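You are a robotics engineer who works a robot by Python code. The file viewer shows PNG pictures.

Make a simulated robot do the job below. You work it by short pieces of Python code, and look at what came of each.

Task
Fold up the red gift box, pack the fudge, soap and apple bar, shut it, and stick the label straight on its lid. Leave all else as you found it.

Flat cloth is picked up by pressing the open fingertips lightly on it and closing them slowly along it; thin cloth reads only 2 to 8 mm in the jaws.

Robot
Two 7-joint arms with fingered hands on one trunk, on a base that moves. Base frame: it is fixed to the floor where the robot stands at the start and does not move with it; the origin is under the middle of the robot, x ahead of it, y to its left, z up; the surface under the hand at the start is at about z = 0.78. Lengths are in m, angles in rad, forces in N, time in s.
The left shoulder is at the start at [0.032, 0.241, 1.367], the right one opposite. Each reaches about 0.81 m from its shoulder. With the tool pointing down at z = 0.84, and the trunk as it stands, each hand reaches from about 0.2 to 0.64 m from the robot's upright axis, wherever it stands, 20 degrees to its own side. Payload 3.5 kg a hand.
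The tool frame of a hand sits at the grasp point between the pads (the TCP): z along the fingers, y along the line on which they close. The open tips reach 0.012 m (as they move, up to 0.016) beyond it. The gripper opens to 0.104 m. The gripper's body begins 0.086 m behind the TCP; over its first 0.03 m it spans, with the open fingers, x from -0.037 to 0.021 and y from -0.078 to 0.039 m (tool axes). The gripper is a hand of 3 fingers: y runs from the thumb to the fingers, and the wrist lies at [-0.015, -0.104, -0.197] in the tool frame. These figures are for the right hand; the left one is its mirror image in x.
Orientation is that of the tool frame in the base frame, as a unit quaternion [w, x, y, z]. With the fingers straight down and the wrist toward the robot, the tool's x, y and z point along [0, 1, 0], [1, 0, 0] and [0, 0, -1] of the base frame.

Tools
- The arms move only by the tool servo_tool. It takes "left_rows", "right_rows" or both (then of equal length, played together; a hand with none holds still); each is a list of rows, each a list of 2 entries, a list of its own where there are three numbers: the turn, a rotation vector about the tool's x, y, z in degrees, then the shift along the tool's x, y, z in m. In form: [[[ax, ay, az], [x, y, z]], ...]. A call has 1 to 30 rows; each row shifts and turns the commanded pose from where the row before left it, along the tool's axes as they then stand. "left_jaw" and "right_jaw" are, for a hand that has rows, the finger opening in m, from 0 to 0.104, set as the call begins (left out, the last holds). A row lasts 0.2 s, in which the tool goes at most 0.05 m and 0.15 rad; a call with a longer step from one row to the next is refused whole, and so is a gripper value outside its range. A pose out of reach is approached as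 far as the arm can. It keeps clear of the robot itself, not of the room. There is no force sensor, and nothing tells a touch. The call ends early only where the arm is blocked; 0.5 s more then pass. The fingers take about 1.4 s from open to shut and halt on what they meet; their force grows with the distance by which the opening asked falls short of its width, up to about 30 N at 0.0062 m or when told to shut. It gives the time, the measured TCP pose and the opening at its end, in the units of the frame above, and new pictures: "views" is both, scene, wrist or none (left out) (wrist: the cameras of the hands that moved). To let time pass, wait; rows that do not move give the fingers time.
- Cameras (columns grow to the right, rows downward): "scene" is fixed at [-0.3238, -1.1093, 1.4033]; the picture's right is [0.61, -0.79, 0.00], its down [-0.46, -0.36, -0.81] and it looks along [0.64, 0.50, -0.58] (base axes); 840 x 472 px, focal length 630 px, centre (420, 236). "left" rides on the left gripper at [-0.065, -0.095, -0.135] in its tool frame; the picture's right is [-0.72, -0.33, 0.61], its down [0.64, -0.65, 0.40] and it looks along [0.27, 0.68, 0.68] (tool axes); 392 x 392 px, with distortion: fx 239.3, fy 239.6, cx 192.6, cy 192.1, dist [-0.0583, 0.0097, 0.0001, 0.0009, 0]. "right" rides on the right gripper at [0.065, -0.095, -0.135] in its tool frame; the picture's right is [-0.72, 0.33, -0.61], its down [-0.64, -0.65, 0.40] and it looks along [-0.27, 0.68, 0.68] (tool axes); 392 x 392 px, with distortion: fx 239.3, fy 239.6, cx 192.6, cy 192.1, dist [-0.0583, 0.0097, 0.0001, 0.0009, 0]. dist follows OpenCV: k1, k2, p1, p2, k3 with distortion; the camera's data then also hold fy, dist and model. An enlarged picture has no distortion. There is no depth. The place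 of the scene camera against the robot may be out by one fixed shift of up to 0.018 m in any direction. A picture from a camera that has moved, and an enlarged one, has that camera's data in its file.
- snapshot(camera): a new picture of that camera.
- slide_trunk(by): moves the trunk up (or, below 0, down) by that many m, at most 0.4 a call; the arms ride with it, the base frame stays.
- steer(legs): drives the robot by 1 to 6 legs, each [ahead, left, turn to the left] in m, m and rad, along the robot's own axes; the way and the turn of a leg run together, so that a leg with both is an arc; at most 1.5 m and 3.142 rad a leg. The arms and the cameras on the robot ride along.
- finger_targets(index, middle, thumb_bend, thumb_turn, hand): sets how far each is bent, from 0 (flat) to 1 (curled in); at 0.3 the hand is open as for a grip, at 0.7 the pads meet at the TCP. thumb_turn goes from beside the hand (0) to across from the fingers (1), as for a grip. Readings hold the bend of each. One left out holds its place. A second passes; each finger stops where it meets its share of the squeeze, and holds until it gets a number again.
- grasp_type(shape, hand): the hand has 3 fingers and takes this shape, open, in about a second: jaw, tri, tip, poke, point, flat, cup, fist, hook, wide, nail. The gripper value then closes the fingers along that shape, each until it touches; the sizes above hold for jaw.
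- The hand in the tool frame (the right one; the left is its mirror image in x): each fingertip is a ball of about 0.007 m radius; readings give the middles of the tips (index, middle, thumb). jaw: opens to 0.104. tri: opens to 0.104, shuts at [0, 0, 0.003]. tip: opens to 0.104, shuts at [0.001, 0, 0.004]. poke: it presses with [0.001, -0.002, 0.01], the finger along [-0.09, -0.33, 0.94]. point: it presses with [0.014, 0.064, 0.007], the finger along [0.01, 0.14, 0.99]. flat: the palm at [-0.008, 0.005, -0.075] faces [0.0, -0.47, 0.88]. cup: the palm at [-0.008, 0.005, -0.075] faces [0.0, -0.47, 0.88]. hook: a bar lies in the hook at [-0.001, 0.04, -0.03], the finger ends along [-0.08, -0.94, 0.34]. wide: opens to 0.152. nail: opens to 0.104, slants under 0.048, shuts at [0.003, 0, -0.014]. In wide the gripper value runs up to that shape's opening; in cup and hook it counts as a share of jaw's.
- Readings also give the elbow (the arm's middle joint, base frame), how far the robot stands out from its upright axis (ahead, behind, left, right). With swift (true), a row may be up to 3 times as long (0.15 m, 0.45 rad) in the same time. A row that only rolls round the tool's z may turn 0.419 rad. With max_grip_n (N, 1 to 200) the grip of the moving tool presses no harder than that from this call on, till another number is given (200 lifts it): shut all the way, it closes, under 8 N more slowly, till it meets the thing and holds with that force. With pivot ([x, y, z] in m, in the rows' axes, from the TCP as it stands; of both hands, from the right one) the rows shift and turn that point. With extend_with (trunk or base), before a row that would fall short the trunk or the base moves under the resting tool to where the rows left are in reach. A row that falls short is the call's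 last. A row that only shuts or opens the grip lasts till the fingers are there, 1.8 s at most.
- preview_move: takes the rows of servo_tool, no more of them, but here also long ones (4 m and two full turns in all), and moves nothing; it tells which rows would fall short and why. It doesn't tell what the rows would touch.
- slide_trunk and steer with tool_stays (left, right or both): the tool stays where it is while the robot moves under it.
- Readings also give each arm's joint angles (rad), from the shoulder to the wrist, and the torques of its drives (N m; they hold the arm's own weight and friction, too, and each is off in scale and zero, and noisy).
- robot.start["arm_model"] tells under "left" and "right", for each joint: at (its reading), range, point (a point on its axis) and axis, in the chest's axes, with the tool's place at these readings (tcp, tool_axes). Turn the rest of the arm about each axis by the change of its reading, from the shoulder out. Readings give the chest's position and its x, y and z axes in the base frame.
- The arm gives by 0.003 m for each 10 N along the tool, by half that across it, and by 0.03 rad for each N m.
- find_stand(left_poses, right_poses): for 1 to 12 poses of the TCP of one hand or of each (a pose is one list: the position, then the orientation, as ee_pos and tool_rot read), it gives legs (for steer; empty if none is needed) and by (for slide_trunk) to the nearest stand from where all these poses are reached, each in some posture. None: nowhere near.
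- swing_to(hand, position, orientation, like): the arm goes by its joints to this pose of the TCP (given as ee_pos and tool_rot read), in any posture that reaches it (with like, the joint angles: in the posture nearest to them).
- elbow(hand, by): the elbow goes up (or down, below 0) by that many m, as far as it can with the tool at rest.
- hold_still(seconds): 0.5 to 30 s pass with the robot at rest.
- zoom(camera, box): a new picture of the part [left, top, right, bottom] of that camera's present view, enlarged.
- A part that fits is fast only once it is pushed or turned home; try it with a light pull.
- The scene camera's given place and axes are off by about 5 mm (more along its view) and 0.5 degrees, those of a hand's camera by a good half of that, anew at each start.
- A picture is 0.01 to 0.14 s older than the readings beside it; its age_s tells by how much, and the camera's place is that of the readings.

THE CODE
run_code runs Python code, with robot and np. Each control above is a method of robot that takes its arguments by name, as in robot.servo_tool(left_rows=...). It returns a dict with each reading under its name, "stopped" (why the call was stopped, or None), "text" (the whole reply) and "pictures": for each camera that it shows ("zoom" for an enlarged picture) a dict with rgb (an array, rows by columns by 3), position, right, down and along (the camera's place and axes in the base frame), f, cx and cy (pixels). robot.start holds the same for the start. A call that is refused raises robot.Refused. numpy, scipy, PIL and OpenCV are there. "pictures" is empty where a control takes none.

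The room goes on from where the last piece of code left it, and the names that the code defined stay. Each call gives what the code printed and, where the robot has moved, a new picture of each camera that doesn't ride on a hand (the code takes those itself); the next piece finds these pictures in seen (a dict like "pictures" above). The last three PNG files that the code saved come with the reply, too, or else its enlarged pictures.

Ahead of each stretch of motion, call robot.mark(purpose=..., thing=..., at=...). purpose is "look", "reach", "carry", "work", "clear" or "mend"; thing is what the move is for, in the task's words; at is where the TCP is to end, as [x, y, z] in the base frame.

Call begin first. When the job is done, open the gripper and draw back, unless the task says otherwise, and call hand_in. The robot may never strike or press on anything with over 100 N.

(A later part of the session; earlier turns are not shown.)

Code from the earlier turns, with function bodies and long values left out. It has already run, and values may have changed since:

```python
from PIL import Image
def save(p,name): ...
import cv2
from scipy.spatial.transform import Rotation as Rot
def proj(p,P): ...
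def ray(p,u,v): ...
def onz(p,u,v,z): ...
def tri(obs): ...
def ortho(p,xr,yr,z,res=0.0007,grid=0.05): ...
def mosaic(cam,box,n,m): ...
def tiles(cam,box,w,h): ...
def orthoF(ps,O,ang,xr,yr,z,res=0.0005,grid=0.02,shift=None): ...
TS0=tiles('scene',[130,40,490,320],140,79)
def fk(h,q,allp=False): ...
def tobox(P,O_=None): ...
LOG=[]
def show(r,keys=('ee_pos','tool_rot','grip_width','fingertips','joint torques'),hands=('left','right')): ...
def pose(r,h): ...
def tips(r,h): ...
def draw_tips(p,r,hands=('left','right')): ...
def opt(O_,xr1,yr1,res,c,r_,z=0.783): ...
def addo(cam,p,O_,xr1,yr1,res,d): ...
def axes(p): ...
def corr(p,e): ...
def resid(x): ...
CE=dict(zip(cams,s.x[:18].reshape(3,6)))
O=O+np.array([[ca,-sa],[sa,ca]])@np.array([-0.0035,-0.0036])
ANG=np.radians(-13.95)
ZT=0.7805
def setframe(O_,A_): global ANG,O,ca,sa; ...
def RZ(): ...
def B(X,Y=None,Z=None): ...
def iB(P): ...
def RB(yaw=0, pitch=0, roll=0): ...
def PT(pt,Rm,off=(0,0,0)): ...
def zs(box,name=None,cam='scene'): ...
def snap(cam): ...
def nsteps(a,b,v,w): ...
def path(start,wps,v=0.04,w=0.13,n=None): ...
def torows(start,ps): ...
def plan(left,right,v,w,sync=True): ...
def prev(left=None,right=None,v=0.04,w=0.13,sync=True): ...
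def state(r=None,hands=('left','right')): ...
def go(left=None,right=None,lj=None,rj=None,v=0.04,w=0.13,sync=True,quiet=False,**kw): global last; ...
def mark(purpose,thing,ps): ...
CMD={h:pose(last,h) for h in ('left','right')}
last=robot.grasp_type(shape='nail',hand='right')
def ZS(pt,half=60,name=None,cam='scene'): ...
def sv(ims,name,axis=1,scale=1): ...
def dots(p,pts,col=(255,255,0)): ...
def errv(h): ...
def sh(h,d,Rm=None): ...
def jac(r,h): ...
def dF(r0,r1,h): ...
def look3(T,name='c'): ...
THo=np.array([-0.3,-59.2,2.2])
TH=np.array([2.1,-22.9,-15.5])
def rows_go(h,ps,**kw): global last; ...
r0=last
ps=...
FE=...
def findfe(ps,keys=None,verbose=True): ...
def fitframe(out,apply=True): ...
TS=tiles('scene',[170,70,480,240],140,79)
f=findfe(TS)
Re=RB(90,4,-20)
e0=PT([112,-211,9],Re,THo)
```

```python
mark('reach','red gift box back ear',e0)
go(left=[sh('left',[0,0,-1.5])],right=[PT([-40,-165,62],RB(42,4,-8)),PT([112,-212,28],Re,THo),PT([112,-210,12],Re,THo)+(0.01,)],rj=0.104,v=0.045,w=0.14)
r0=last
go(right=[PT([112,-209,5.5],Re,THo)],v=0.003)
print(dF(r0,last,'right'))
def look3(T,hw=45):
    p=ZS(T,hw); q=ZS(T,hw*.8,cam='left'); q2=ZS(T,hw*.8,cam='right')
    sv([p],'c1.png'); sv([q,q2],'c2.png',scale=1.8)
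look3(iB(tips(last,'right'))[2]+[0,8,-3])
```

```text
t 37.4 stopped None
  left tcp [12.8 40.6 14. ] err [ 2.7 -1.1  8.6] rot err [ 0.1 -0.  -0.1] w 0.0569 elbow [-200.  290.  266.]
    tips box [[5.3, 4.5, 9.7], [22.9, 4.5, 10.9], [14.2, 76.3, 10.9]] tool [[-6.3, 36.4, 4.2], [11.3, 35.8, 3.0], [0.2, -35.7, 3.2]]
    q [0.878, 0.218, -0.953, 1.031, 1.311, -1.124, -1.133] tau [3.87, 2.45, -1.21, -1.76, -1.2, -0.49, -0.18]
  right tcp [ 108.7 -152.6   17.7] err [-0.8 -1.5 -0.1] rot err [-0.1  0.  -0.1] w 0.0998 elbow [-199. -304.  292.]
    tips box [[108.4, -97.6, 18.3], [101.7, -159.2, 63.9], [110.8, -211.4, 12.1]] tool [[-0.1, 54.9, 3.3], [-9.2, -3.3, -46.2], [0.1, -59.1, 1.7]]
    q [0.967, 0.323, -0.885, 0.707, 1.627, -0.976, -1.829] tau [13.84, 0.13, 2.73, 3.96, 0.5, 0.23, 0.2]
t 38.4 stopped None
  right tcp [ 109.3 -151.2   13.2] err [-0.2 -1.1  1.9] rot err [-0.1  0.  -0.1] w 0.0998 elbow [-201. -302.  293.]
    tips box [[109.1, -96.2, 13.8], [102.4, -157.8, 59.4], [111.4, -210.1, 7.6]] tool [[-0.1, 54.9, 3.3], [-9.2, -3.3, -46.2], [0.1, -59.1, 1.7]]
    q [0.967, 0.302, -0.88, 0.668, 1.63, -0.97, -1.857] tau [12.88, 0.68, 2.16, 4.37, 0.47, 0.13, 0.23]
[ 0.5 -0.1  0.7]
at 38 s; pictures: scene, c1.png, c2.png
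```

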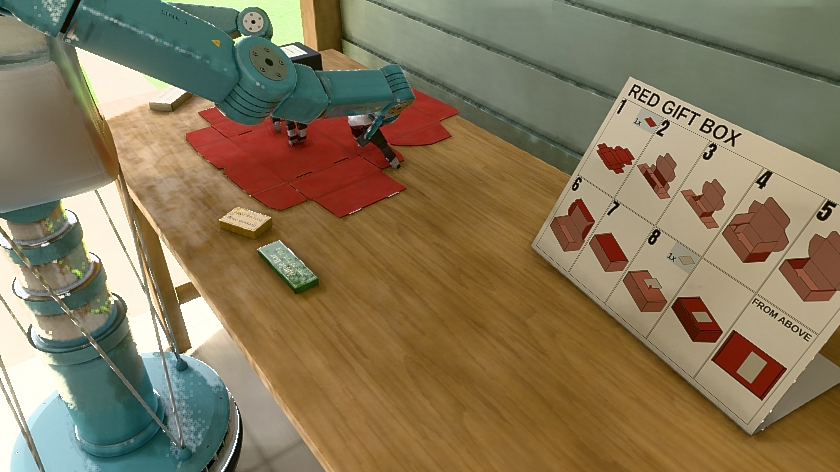

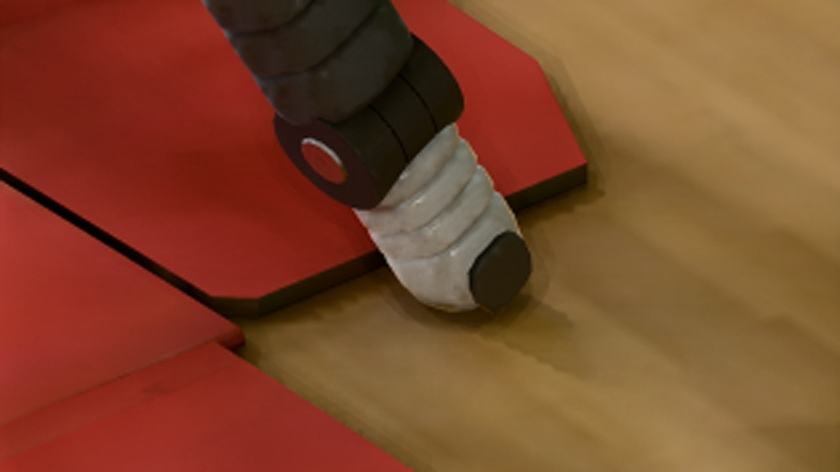

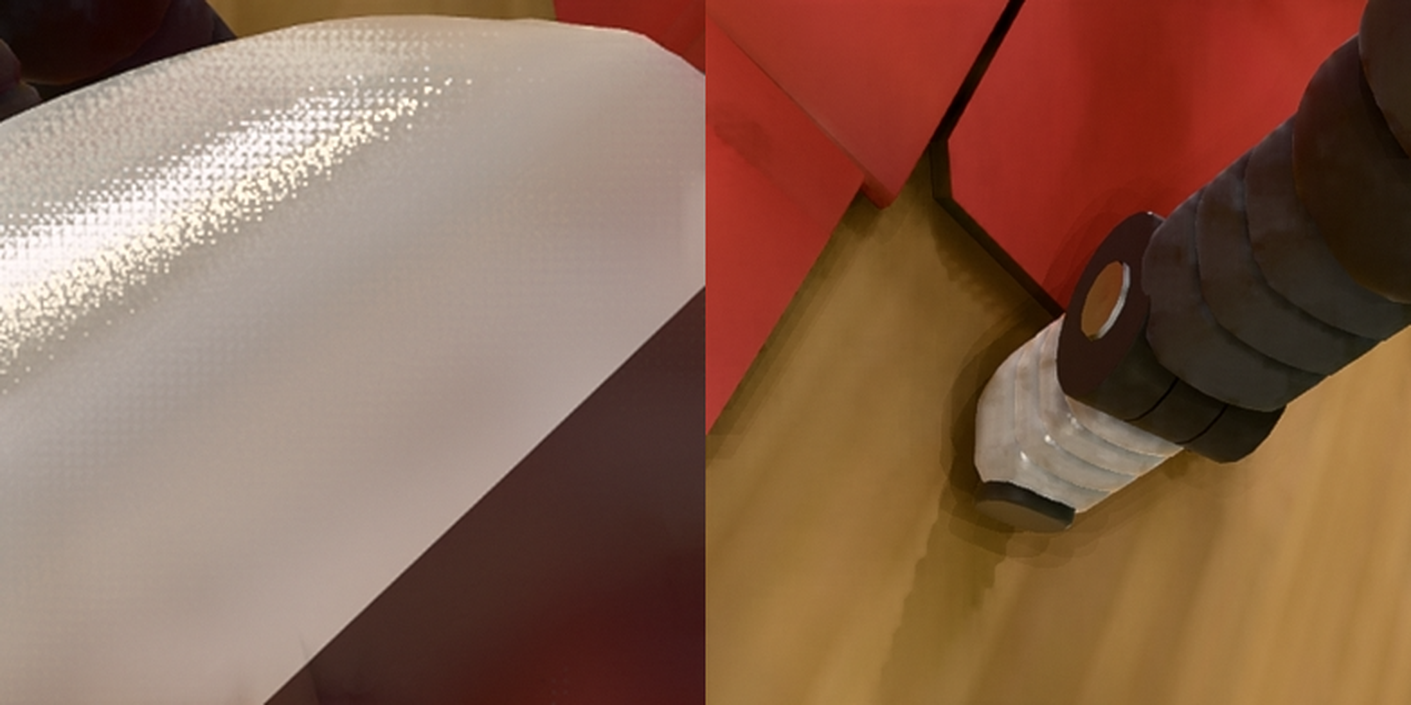

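```python
r0=last
mark('work','red gift box back ear',PT([112,-197,3.0],Re,THo))
go(right=[PT([112,-206,3.0],Re,THo),PT([112,-197,3.0],Re,THo)],v=0.004)
print(dF(r0,last,'right'))
def look2(T,hw=45,cams=('right',)):
    p=ZS(T,hw); qs=[ZS(T,hw*.8,cam=c) for c in cams]
    im=np.hstack([p['rgb']]+[cv2.resize(q['rgb'],(472,472),interpolation=cv2.INTER_CUBIC) for q in qs]); sv([im],'c1.png')
look2(iB(tips(last,'right'))[2]+[0,8,-3])
```

```text
t 39.6 stopped None
  right tcp [ 110.3 -140.3    9.8] err [ 0.7 -2.2  1. ] rot err [ 0.4 -0.  -0.4] w 0.0998 elbow [-197. -295.  290.]
    tips box [[110.0, -85.3, 9.8], [103.3, -146.4, 56.1], [112.1, -202.6, 6.7]] tool [[-0.1, 54.9, 3.3], [-9.2, -3.3, -46.2], [-0.3, -62.4, -0.4]]
    q [0.967, 0.283, -0.888, 0.665, 1.611, -0.953, -1.838] tau [12.05, -1.63, 1.55, 4.59, 0.78, -0.05, 0.31]
[-0.1 -3.2  2.1]
at 40 s; pictures: scene, c1.png
```

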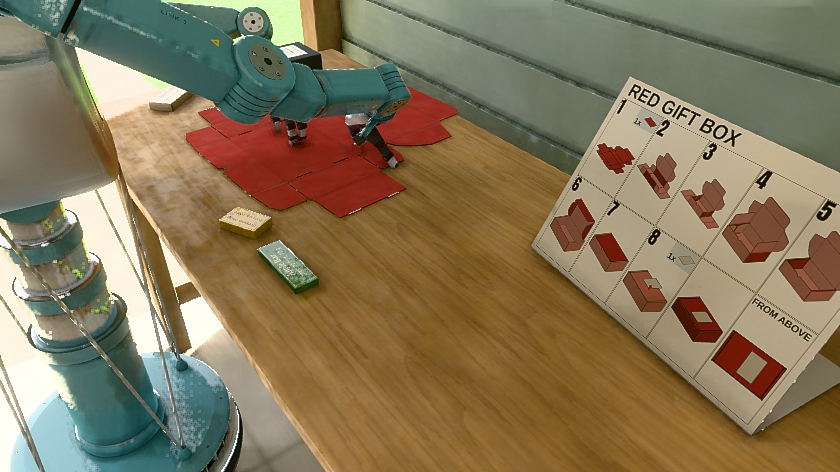

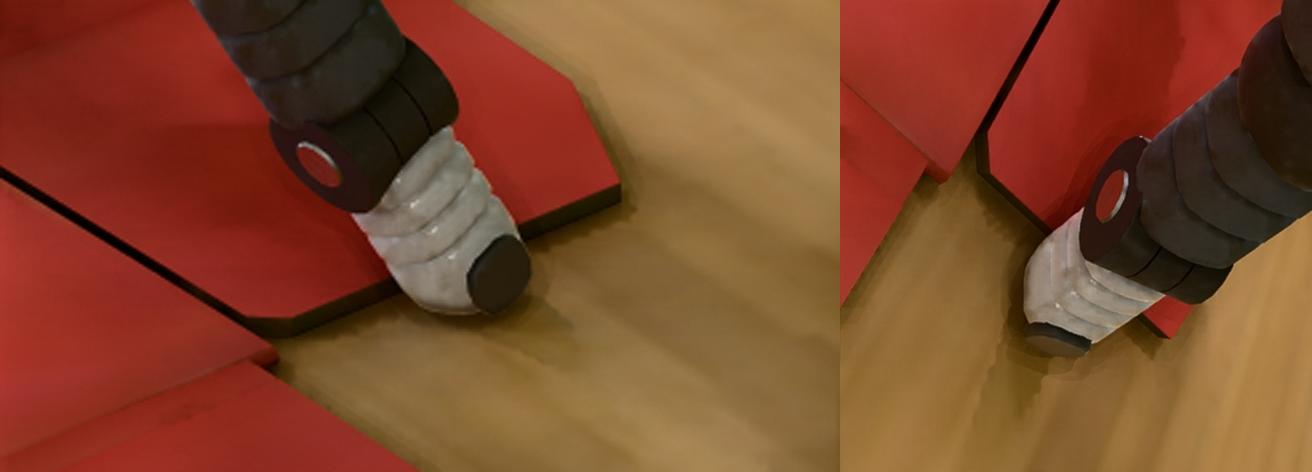

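```python
r0=last
ps=[PT([112,-194.5,2.5],RB(90,6,-20),THo),PT([112,-192.5,2.5],RB(90,7,-20),THo)]+[PT([112,-127-65.5*np.cos(np.radians(t)),4+65.5*np.sin(np.radians(t))],RB(90,pp,-20),THo) for t,pp in ((8,12),(19,16),(31,19),(42,20))]
mark('work','red gift box back ear',ps[-1])
rows_go('right',ps)
print(dF(r0,last,'right'))
look2(iB(tips(last,'right'))[2]+[0,8,-15],70)
```

```text
t 41.4 stopped None
  right tcp [ 104.  -120.8   68.1] err [-0.1  0.  -0.6] rot err [ 0.1 -0.  -0.1] w 0.0949 elbow [-197. -302.  291.]
    tips box [[98.1, -67.5, 83.5], [98.2, -139.6, 111.0], [112.4, -175.7, 47.2]] tool [[0.2, 55.7, 2.6], [-9.2, -3.3, -46.2], [-0.6, -59.3, 2.5]]
    q [0.969, 0.302, -0.724, 0.663, 1.799, -1.166, -1.99] tau [13.34, -0.03, 2.57, 4.28, 0.79, -0.06, 0.09]
[ 0.3  3.  -2.7]
at 42 s; pictures: scene, c1.png
```

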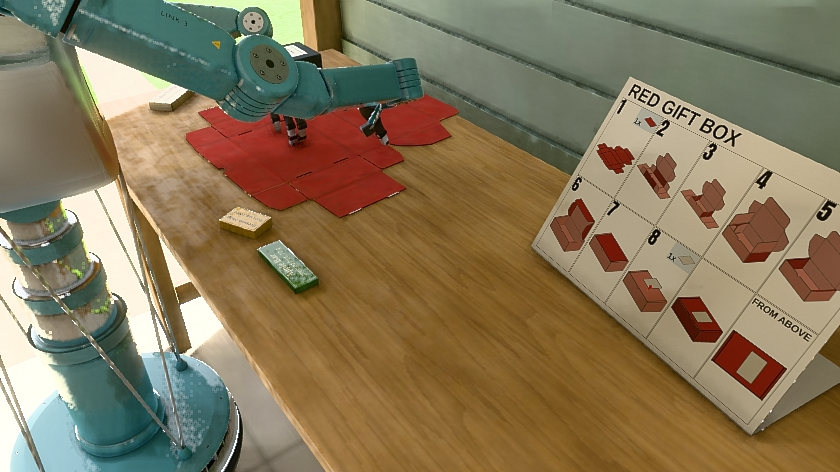

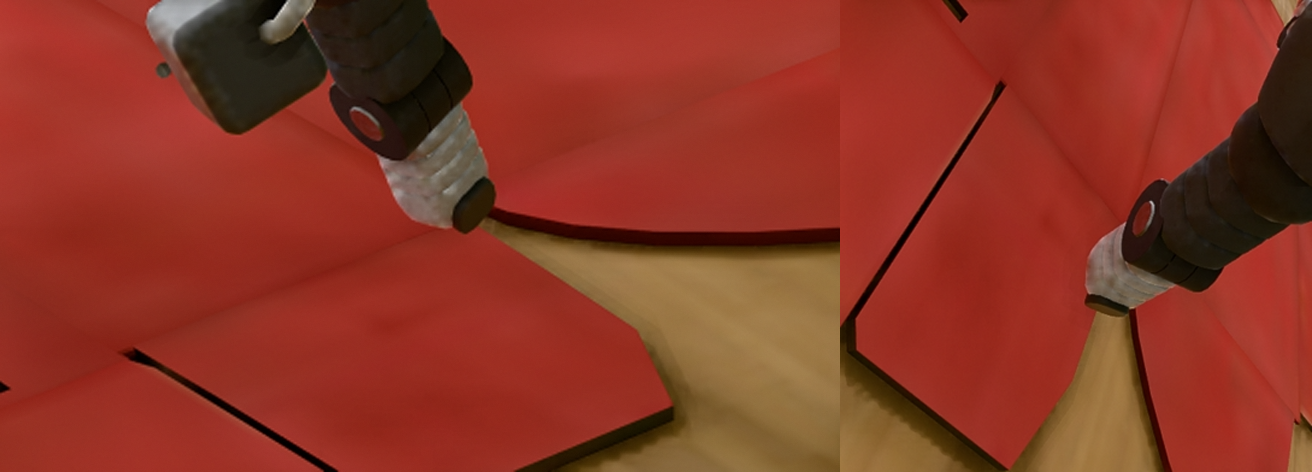

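```python
TS=tiles('scene',[170,70,480,240],140,79)
f=findfe(TS); fitframe(f,apply=False)
pts=[[x,-199,3.2] for x in range(88,142,10)]+[[x,-122,3.2] for x in range(88,160,10)]+[[x,-203,3.2] for x in range(40,82,10)]
p=ZS([110,-185,3],50); q=ZS([100,-185,3],45,cam='right')
sv([dots(p,pts)],'c1.png'); sv([dots(q,pts)],'c2.png',scale=2)
p0=[corr(t,CE['scene']) for t in TS0]
Image.fromarray(np.hstack([orthoF(TS,O,ANG,(0.05,0.2),(-0.23,-0.1),0.7837,res=0.0002,grid=0.01)])).save('c3.png')
```

```text
{'sLF': [-0.0, 0.7], 'sRB': [-0.3, -0.1], 'sRF': [-0.1, 0.1], 'tLF': [0.4, 2.6], 'tRB': [-0.1, -0.5], 'tRF': [0.1, -0.2]}
shift [0.1 0.4] turn -0.06 res 2.1
at 45 s; pictures: c1.png, c2.png, c3.png
```

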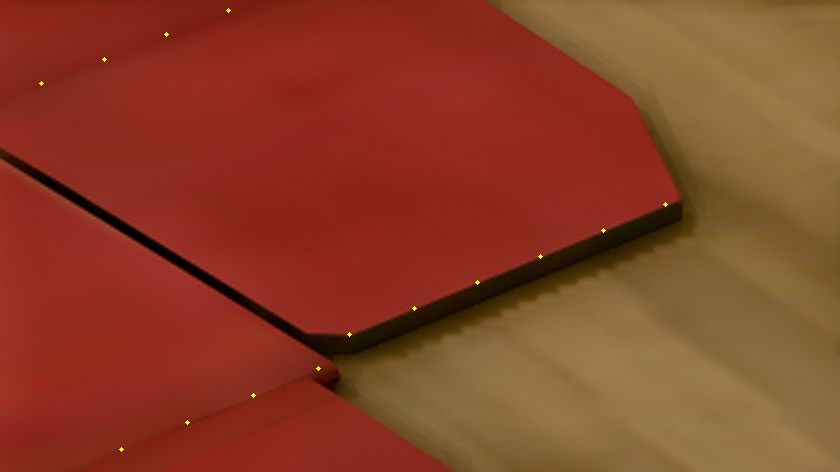

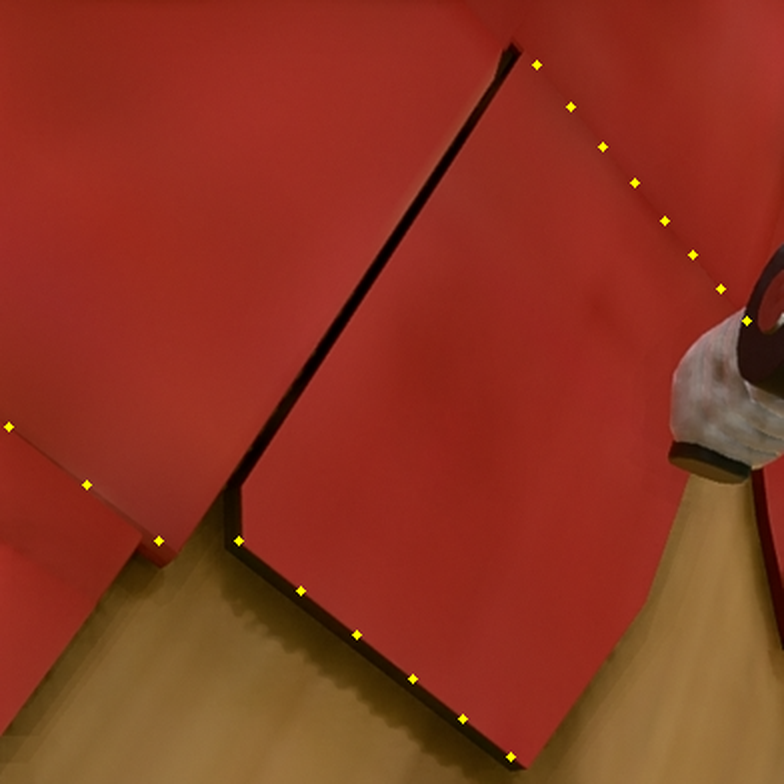

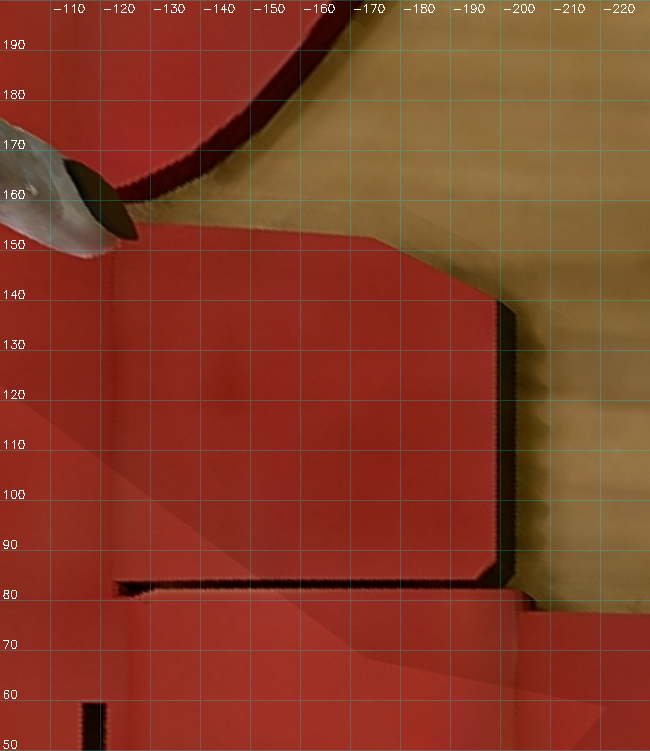

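```python
Rn=RB(90,9,0)
e0=PT([-112,-212,6.5],Rn,TH)
mark('mend','red gift box front ear',e0)
go(right=[PT([0,-205,50],RB(90,13,-9),TH),PT([-112,-213,24],Rn,TH),PT([-112,-213,12],Rn,TH)+(0.01,)],rj=0.03,v=0.04)
r0=last
go(right=[e0],v=0.003)
print(dF(r0,last,'right'))
look2(iB(tips(last,'right'))[2]+[0,8,-3],35,('right','left'))
```

```text
t 47.4 stopped None
  right tcp [-110.5 -187.5   -0.7] err [-0.6  0.4 -1. ] rot err [-0.1 -0.1  0. ] w 0.0297 elbow [-338. -432.  270.]
    tips box [[-112.0, -168.2, 16.7], [-101.4, -199.0, 46.2], [-111.3, -211.7, 10.5]] tool [[1.5, 21.8, -14.1], [-9.2, -3.9, -48.1], [0.8, -22.1, -14.9]]
    q [0.522, 0.822, -0.885, 1.539, 1.716, -1.002, -1.408] tau [8.01, 4.09, 4.02, 3.75, 0.52, 0.11, 0.17]
t 48.3 stopped None
  right tcp [-110.  -187.6   -5. ] err [-0.1 -0.7  0.2] rot err [0.1 0.1 0. ] w 0.0301 elbow [-333. -433.  270.]
    tips box [[-111.4, -168.3, 12.3], [-101.3, -198.0, 40.8], [-111.9, -213.0, 6.3]] tool [[1.5, 21.8, -14.1], [-8.6, -3.2, -46.9], [1.9, -23.3, -15.1]]
    q [0.527, 0.812, -0.89, 1.524, 1.707, -1.004, -1.408] tau [7.53, 3.86, 3.05, 3.9, 0.42, 0.08, 0.19]
[ 0.3 -1.   2. ]
at 48 s; pictures: scene, c1.png
```

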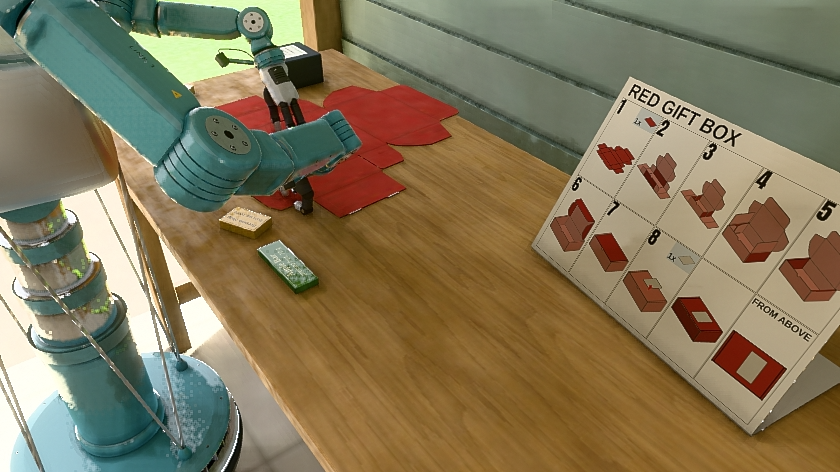

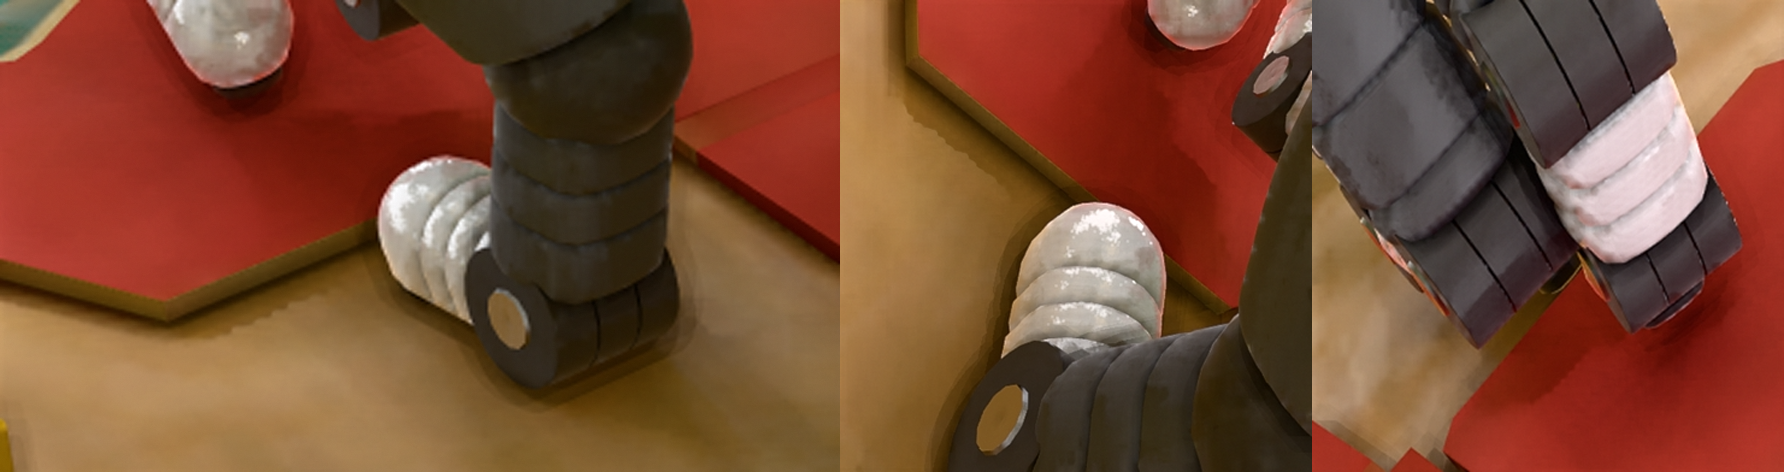

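```python
T=iB(tips(last,'right'))[2]+[0,8,-3]
p=ZS(T,35); q=ZS(T,28,cam='right')
X,e=tri([(p,509,318),(q,162*392/472,418*392/472)]); print(iB(X).round(1),e)
X,e=tri([(p,437,215),(q,(1093-840)*392/472,272*392/472)]); print(iB(X).round(1),e)
X,e=tri([(p,163,301),(q,(917-840)*392/472,58*392/472)]); print('ear corner top',iB(X).round(1),e)
p=ZS(T+[0,-15,0],22); sv([p],'c1.png')
```

```text
[-117.7 -235.5   10.5] [0.0006065834426162111, 0.0006065834426163853]
[-114.7 -216.7   13.5] [0.0007066858508649124, 0.0007066858508647194]
ear corner top [-140.1 -198.3    3.4] [0.0005340573914311053, 0.0005340573914313319]
at 48 s; pictures: c1.png
```

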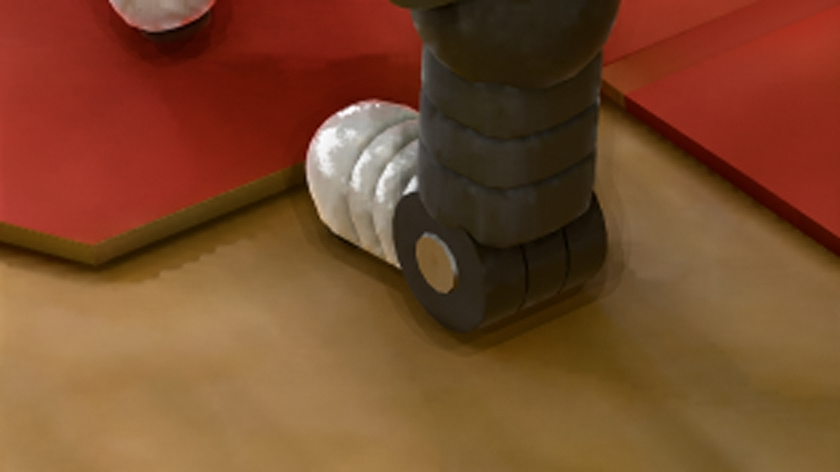

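```python
r0=last
mark('work','red gift box front ear',PT([-112,-181,45],Rn,TH))
go(right=[PT([-112,-198.5,5.8],Rn,TH)],v=0.005)
print(dF(r0,last,'right'))
look2(iB(tips(last,'right'))[2]+[0,6,-3],25,('right',))
```

```text
t 49.2 stopped None
  right tcp [-109.4 -177.8   -3.3] err [ 0.5 -4.3  2.6] rot err [ 0.5 -0.   0.1] w 0.0311 elbow [-330. -424.  268.]
    tips box [[-110.9, -158.3, 13.9], [-100.8, -187.9, 42.6], [-110.7, -204.1, 7.0]] tool [[1.5, 21.8, -14.1], [-8.6, -3.2, -46.9], [1.2, -24.5, -14.1]]
    q [0.534, 0.798, -0.902, 1.539, 1.674, -0.993, -1.37] tau [5.97, -0.68, 1.45, 5.4, 1.14, 0.55, 0.19]
[-0.7 -8.7  4.9]
at 49 s; pictures: scene, c1.png
```

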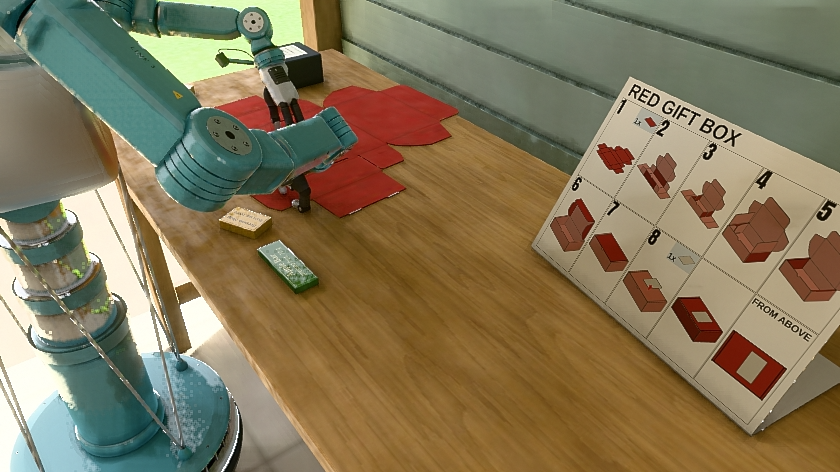

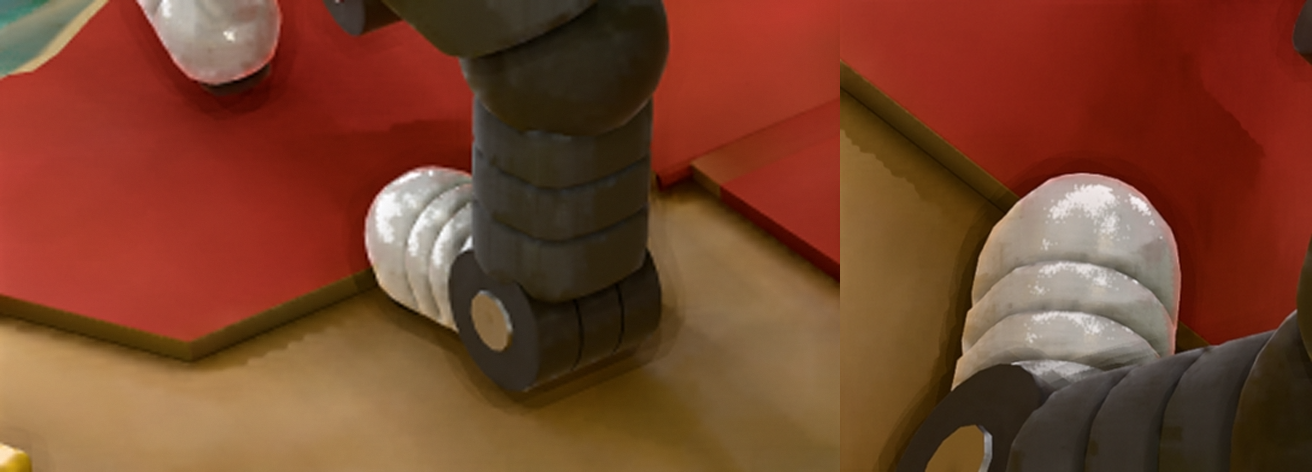

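```python
r1=last
rows_go('right',[PT([-112,-198.5,8.3],Rn,TH),PT([-112,-198.0,13.5],Rn,TH)])
print(dF(r0,last,'right'))
look2(iB(tips(last,'right'))[2]+[0,6,-6],25,('right',))
```

```text
t 50.1 stopped None
  right tcp [-111.  -175.8    0.7] err [-1.1 -2.8 -1.1] rot err [0.4 0.1 0. ] w 0.0314 elbow [-328. -432.  269.]
    tips box [[-112.5, -156.4, 17.9], [-102.4, -186.0, 46.6], [-112.2, -202.1, 11.0]] tool [[1.5, 21.8, -14.1], [-8.6, -3.2, -46.9], [1.2, -24.5, -14.1]]
    q [0.534, 0.803, -0.901, 1.559, 1.676, -0.997, -1.356] tau [8.02, 0.91, 4.17, 6.12, 1.54, 0.67, 0.21]
[-1.2 -5.4 -2.9]
at 50 s; pictures: scene, c1.png
```

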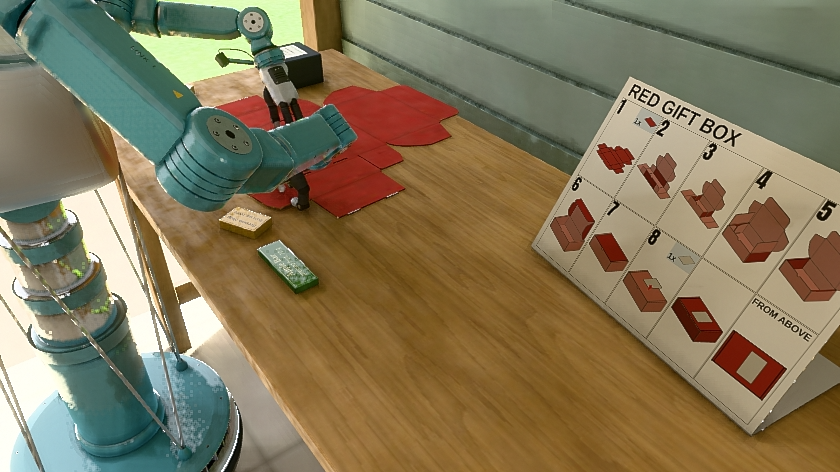

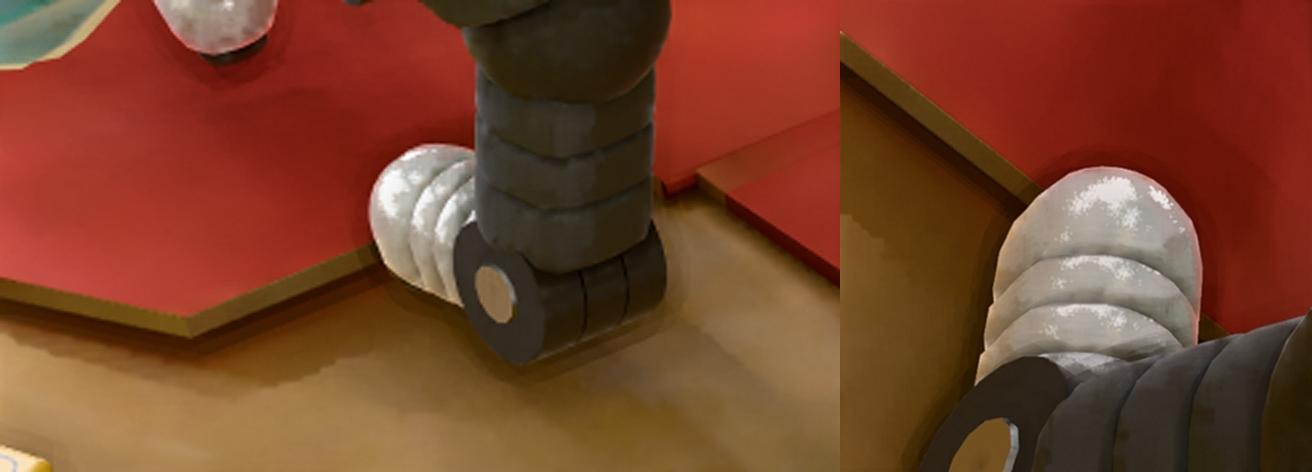

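```python
ps=[PT([-112,-127-69.5*np.cos(np.radians(t)),8+69.5*np.sin(np.radians(t))],Rn,TH) for t in (8,15,24,34,44)]
rows_go('right',ps)
print(dF(r0,last,'right'))
look2(iB(tips(last,'right'))[2]+[0,10,-15],55,('right','left'))
```

```text
t 51.6 stopped None
  right tcp [-110.1 -151.    44.4] err [-0.2  1.  -0.2] rot err [ 0.2 -0.   0.1] w 0.0301 elbow [-324. -436.  276.]
    tips box [[-111.5, -131.6, 61.7], [-101.5, -161.3, 90.3], [-112.1, -175.8, 55.2]] tool [[1.5, 21.8, -14.1], [-8.6, -3.2, -46.9], [2.0, -22.9, -14.5]]
    q [0.581, 0.826, -0.901, 1.71, 1.62, -1.014, -1.175] tau [8.27, 3.1, 4.54, 3.74, 0.67, 0.19, 0.1]
[-0.6  0.5 -2.7]
at 52 s; pictures: scene, c1.png
```

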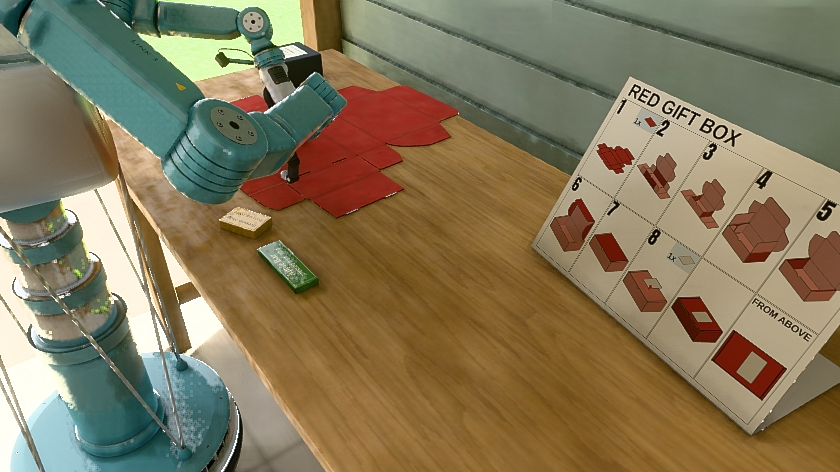

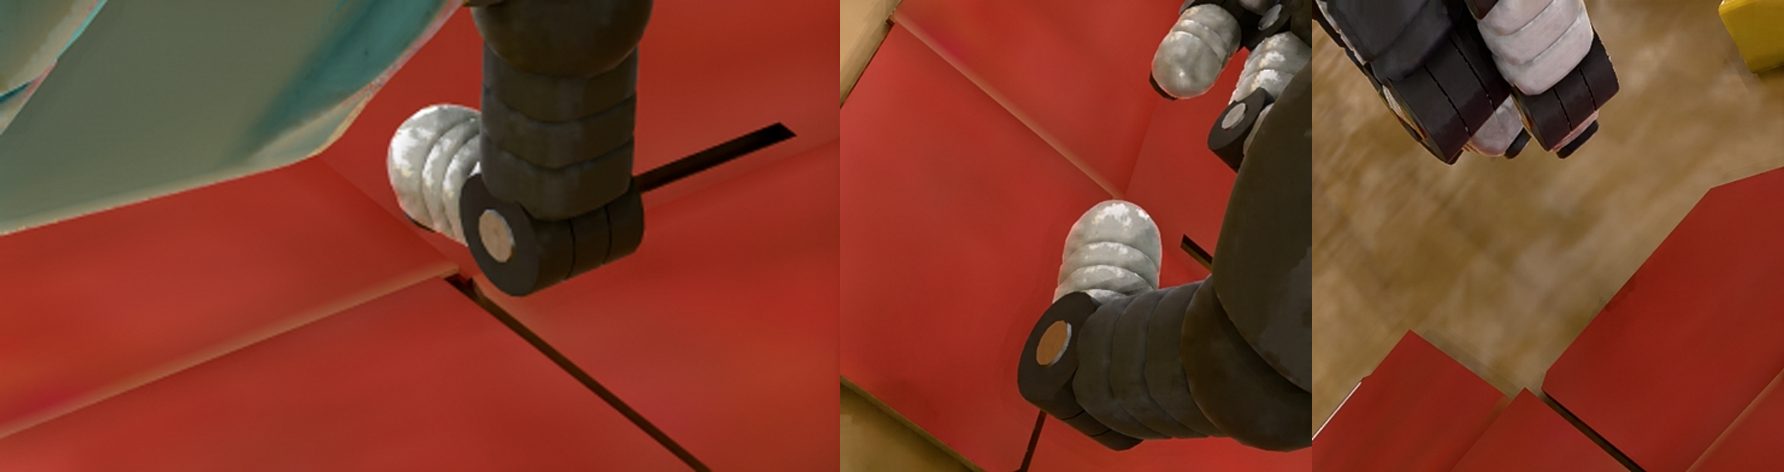

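```python
TS=tiles('scene',[170,70,480,240],140,79)
f=findfe(TS); fitframe(f,apply=False)
state()
pts=[[-x,-199,3.2] for x in range(88,142,10)]+[[-x,-122,3.2] for x in range(88,160,10)]+[[-x,-203,3.2] for x in range(40,82,10)]
p=ZS([-110,-185,3],50); sv([dots(p,pts)],'c1.png')
```

```text
{'sRB': [-2.4, 1.7], 'tLB': [3.1, 3.5], 'tRB': [-4.2, 1.5], 'tRF': [-4.1, 2.8]}
shift [-0.6  2.6] turn -0.72 res 1.5
t 51.6 stopped None
  left tcp [12.7 41.4 13.9] err [ 2.5 -0.3  8.5] rot err [0.  0.  0.1] w 0.0575 elbow [-197.  292.  264.]
    tips box [[5.1, 5.3, 9.7], [22.3, 5.7, 10.7], [14.3, 78.8, 11.2]] tool [[-6.3, 36.4, 4.2], [10.9, 35.4, 3.2], [0.3, -37.4, 2.7]]
    q [0.878, 0.218, -0.953, 1.026, 1.312, -1.124, -1.138] tau [4.23, 2.32, -1.19, -0.96, -1.1, -0.2, -0.14]
  right tcp [-110.1 -151.    44.4] err [-0.2  1.  -0.2] rot err [ 0.2 -0.   0.1] w 0.0301 elbow [-324. -436.  276.]
    tips box [[-111.5, -131.6, 61.7], [-101.5, -161.3, 90.3], [-112.1, -175.8, 55.2]] tool [[1.5, 21.8, -14.1], [-8.6, -3.2, -46.9], [2.0, -22.9, -14.5]]
    q [0.581, 0.826, -0.901, 1.71, 1.62, -1.014, -1.175] tau [8.27, 3.1, 4.54, 3.74, 0.67, 0.19, 0.1]
at 52 s; pictures: c1.png
```

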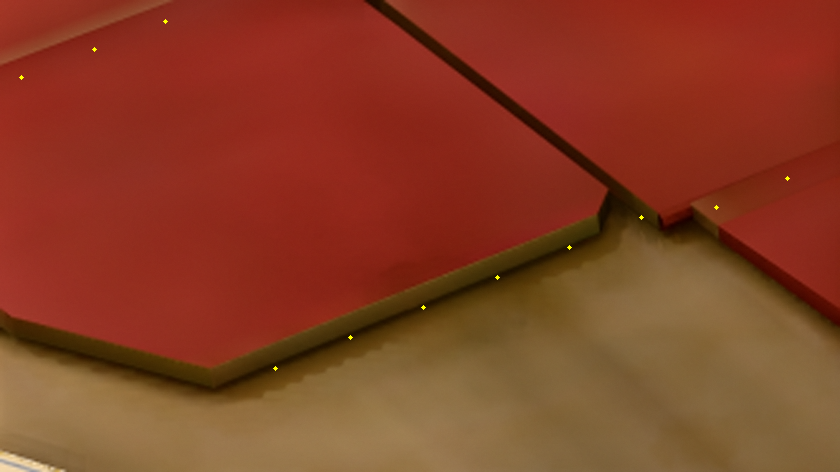

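```python
f2={k:v for k,v in f.items()}; f2['tLB']=(f['tLB'][0],f['tLB'][1]-2.3); fitframe(f2)
def RBy(Rm,deg):  # turn about the box Y axis; deg>0 takes down toward +X
    return RZ()@Rot.from_euler('y',-deg,degrees=True).as_matrix()@RZ().T@Rm
def RBx(Rm,deg):  # deg>0 takes down toward +Y
    return RZ()@Rot.from_euler('x',deg,degrees=True).as_matrix()@RZ().T@Rm
Rw=RB(20,5)
prev(right=[PT([-150,-100,60],RB(55,7),THo),PT([-172,-28,28],Rw,THo),PT([-156,-28,5],Rw,THo),PT([-156,-28,9],RBy(Rw,50),THo),PT([-130,-50,45],RBy(Rw,40),THo),PT([-55,-80,58],RBy(Rw,10),THo)])
```

```text
shift [-0.6  2.1] turn -0.74 res 0.3
30 rows: every row is in reach
right fingertips at the last pose, as now bent (base frame): [[0.449, -0.228, 0.874], [0.417, -0.242, 0.9], [0.406, -0.234, 0.864]]
at 52 s; pictures: scene
```

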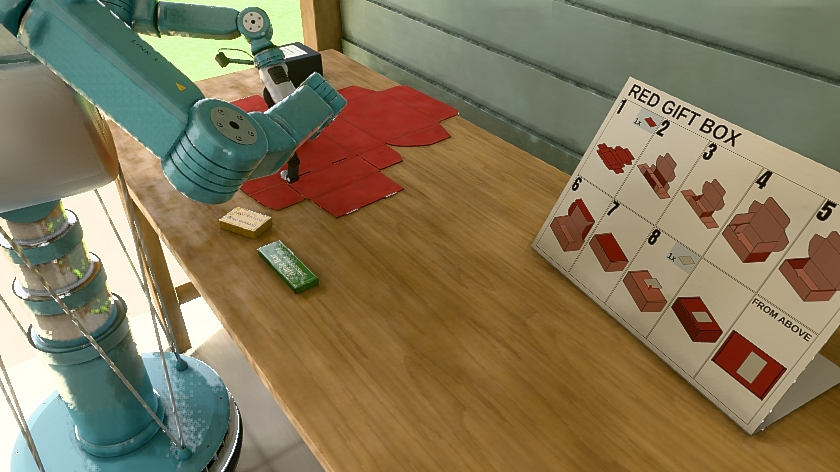

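```python
e0=PT([-154.5,-28,4.0],Rw,THo)
mark('mend','red gift box front wall',e0)
go(right=[PT([-160,-110,50],RB(55,7),THo),PT([-170,-30,24],Rw,THo),PT([-169,-28,10],Rw,THo)+(0.008,)],rj=0.104,v=0.04,w=0.14)
r0=last
go(right=[PT([-166,-28,4.0],Rw,THo),e0],v=0.004)
print(dF(r0,last,'right'))
look2(iB(tips(last,'right'))[2]+[6,0,-3],30,('right','left'))
```

```text
t 54.6 stopped None
  right tcp [-114.2   -7.9   19. ] err [-0.4 -0.3  1.6] rot err [ 0.   0.1 -0.3] w 0.0992 elbow [-399. -279.  166.]
    tips box [[-64.4, 12.2, 19.9], [-118.0, -18.5, 65.4], [-168.9, -28.3, 12.4]] tool [[1.5, 53.6, 3.7], [-8.6, -3.2, -46.9], [-0.1, -58.7, 1.5]]
    q [0.148, 0.216, -0.862, 1.943, -0.197, -1.178, 0.576] tau [4.55, -2.53, 0.83, 6.13, -0.28, 0.58, 0.25]
t 56.1 stopped None
  right tcp [-100.8   -7.5   12.2] err [-1.4  0.1  0.8] rot err [ 0.4  0.3 -0.1] w 0.1001 elbow [-389. -275.  169.]
    tips box [[-50.9, 12.4, 12.9], [-104.3, -18.2, 58.6], [-161.1, -27.8, 6.8]] tool [[1.5, 53.6, 3.7], [-8.6, -3.2, -46.9], [1.7, -63.8, 0.2]]
    q [0.178, 0.206, -0.848, 1.89, -0.169, -1.155, 0.567] tau [5.94, -2.74, 2.03, 5.44, -0.82, 0.75, 0.07]
[-4.1  0.2  1.9]
at 56 s; pictures: scene, c1.png
```

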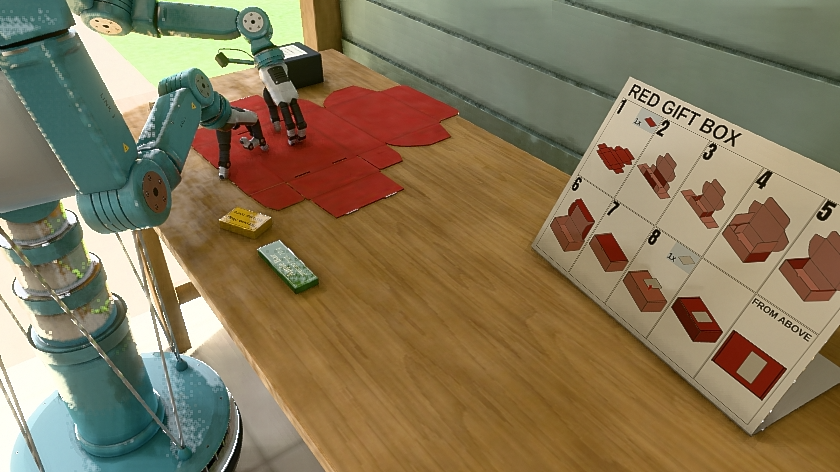

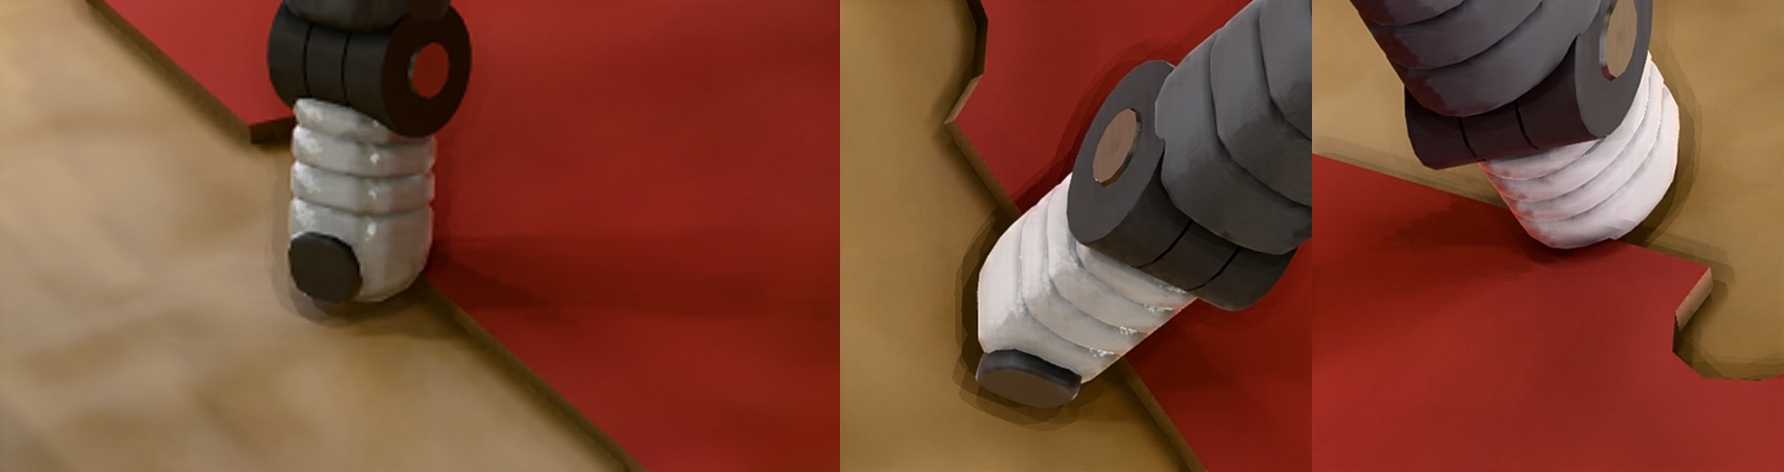

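```python
go(right=[PT([-166,-28,3.0],Rw,THo),PT([-167,-28,1.0],Rw,THo)],v=0.005)
print(dF(r0,last,'right'))
look2(iB(tips(last,'right'))[2]+[6,0,-3],30,('right','left'))
```

```text
t 57.2 stopped None
  right tcp [-112.5   -7.    12.4] err [-0.6  0.6  4. ] rot err [ 0.5  0.1 -0.3] w 0.0952 elbow [-398. -278.  165.]
    tips box [[-62.6, 13.1, 12.9], [-115.9, -17.5, 58.9], [-163.6, -28.2, 6.2]] tool [[1.5, 53.6, 3.7], [-8.6, -3.2, -46.9], [-2.2, -55.6, 1.9]]
    q [0.154, 0.209, -0.855, 1.916, -0.187, -1.169, 0.571] tau [2.85, -1.34, 0.51, 2.96, -0.06, -0.04, 0.03]
[-1.8 -0.6  8.5]
at 58 s; pictures: scene, c1.png
```

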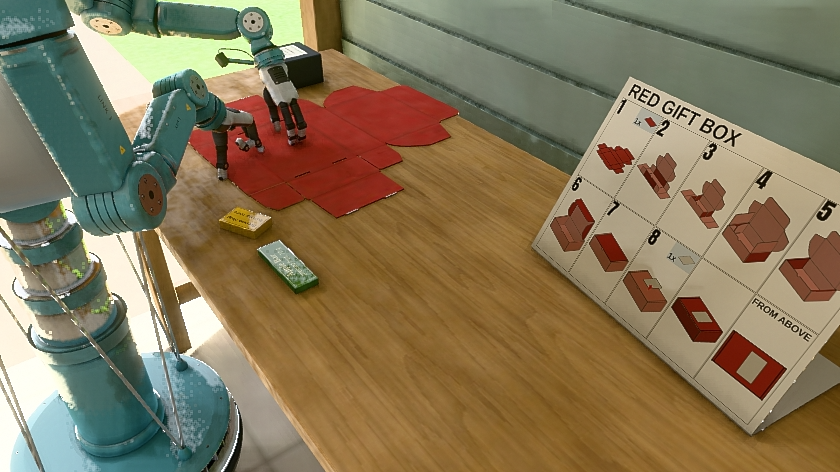

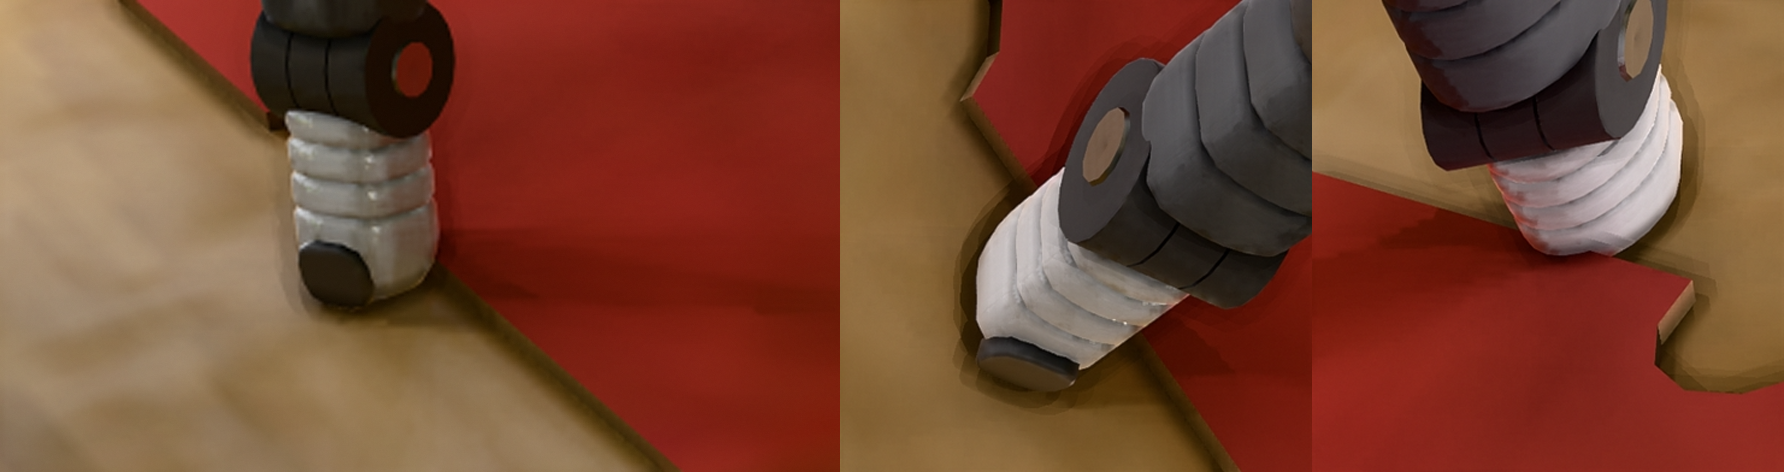

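```python
mark('work','red gift box front wall',PT([-156,-28,10],RBy(Rw,40),THo))
go(right=[PT([-158.5,-28,3.5],Rw,THo)+(0.004,),PT([-157.5,-28,6.8],RBy(Rw,20),THo),PT([-156,-28,9.5],RBy(Rw,40),THo)],w=0.12)
print(dF(r0,last,'right'))
look2(iB(tips(last,'right'))[2]+[6,0,-3],30,('right','left'))
```

```text
t 60.3 stopped None
  right tcp [-120.1   -8.7   50.7] err [-1.6 -1.1  0.1] rot err [-0.   0.1  0.2] w 0.0918 elbow [-489. -285.  173.]
    tips box [[-82.4, 10.9, 83.6], [-152.9, -19.4, 83.7], [-157.6, -29.4, 10.3]] tool [[1.5, 53.6, 3.7], [-8.6, -3.2, -46.9], [-0.9, -58.9, 1.7]]
    q [-0.145, 0.25, -0.915, 1.847, -1.431, -0.695, 1.251] tau [1.92, -2.02, 0.41, 5.66, -0.47, -0.04, 0.2]
[ 7.3  4.7 -2.4]
at 61 s; pictures: scene, c1.png
```

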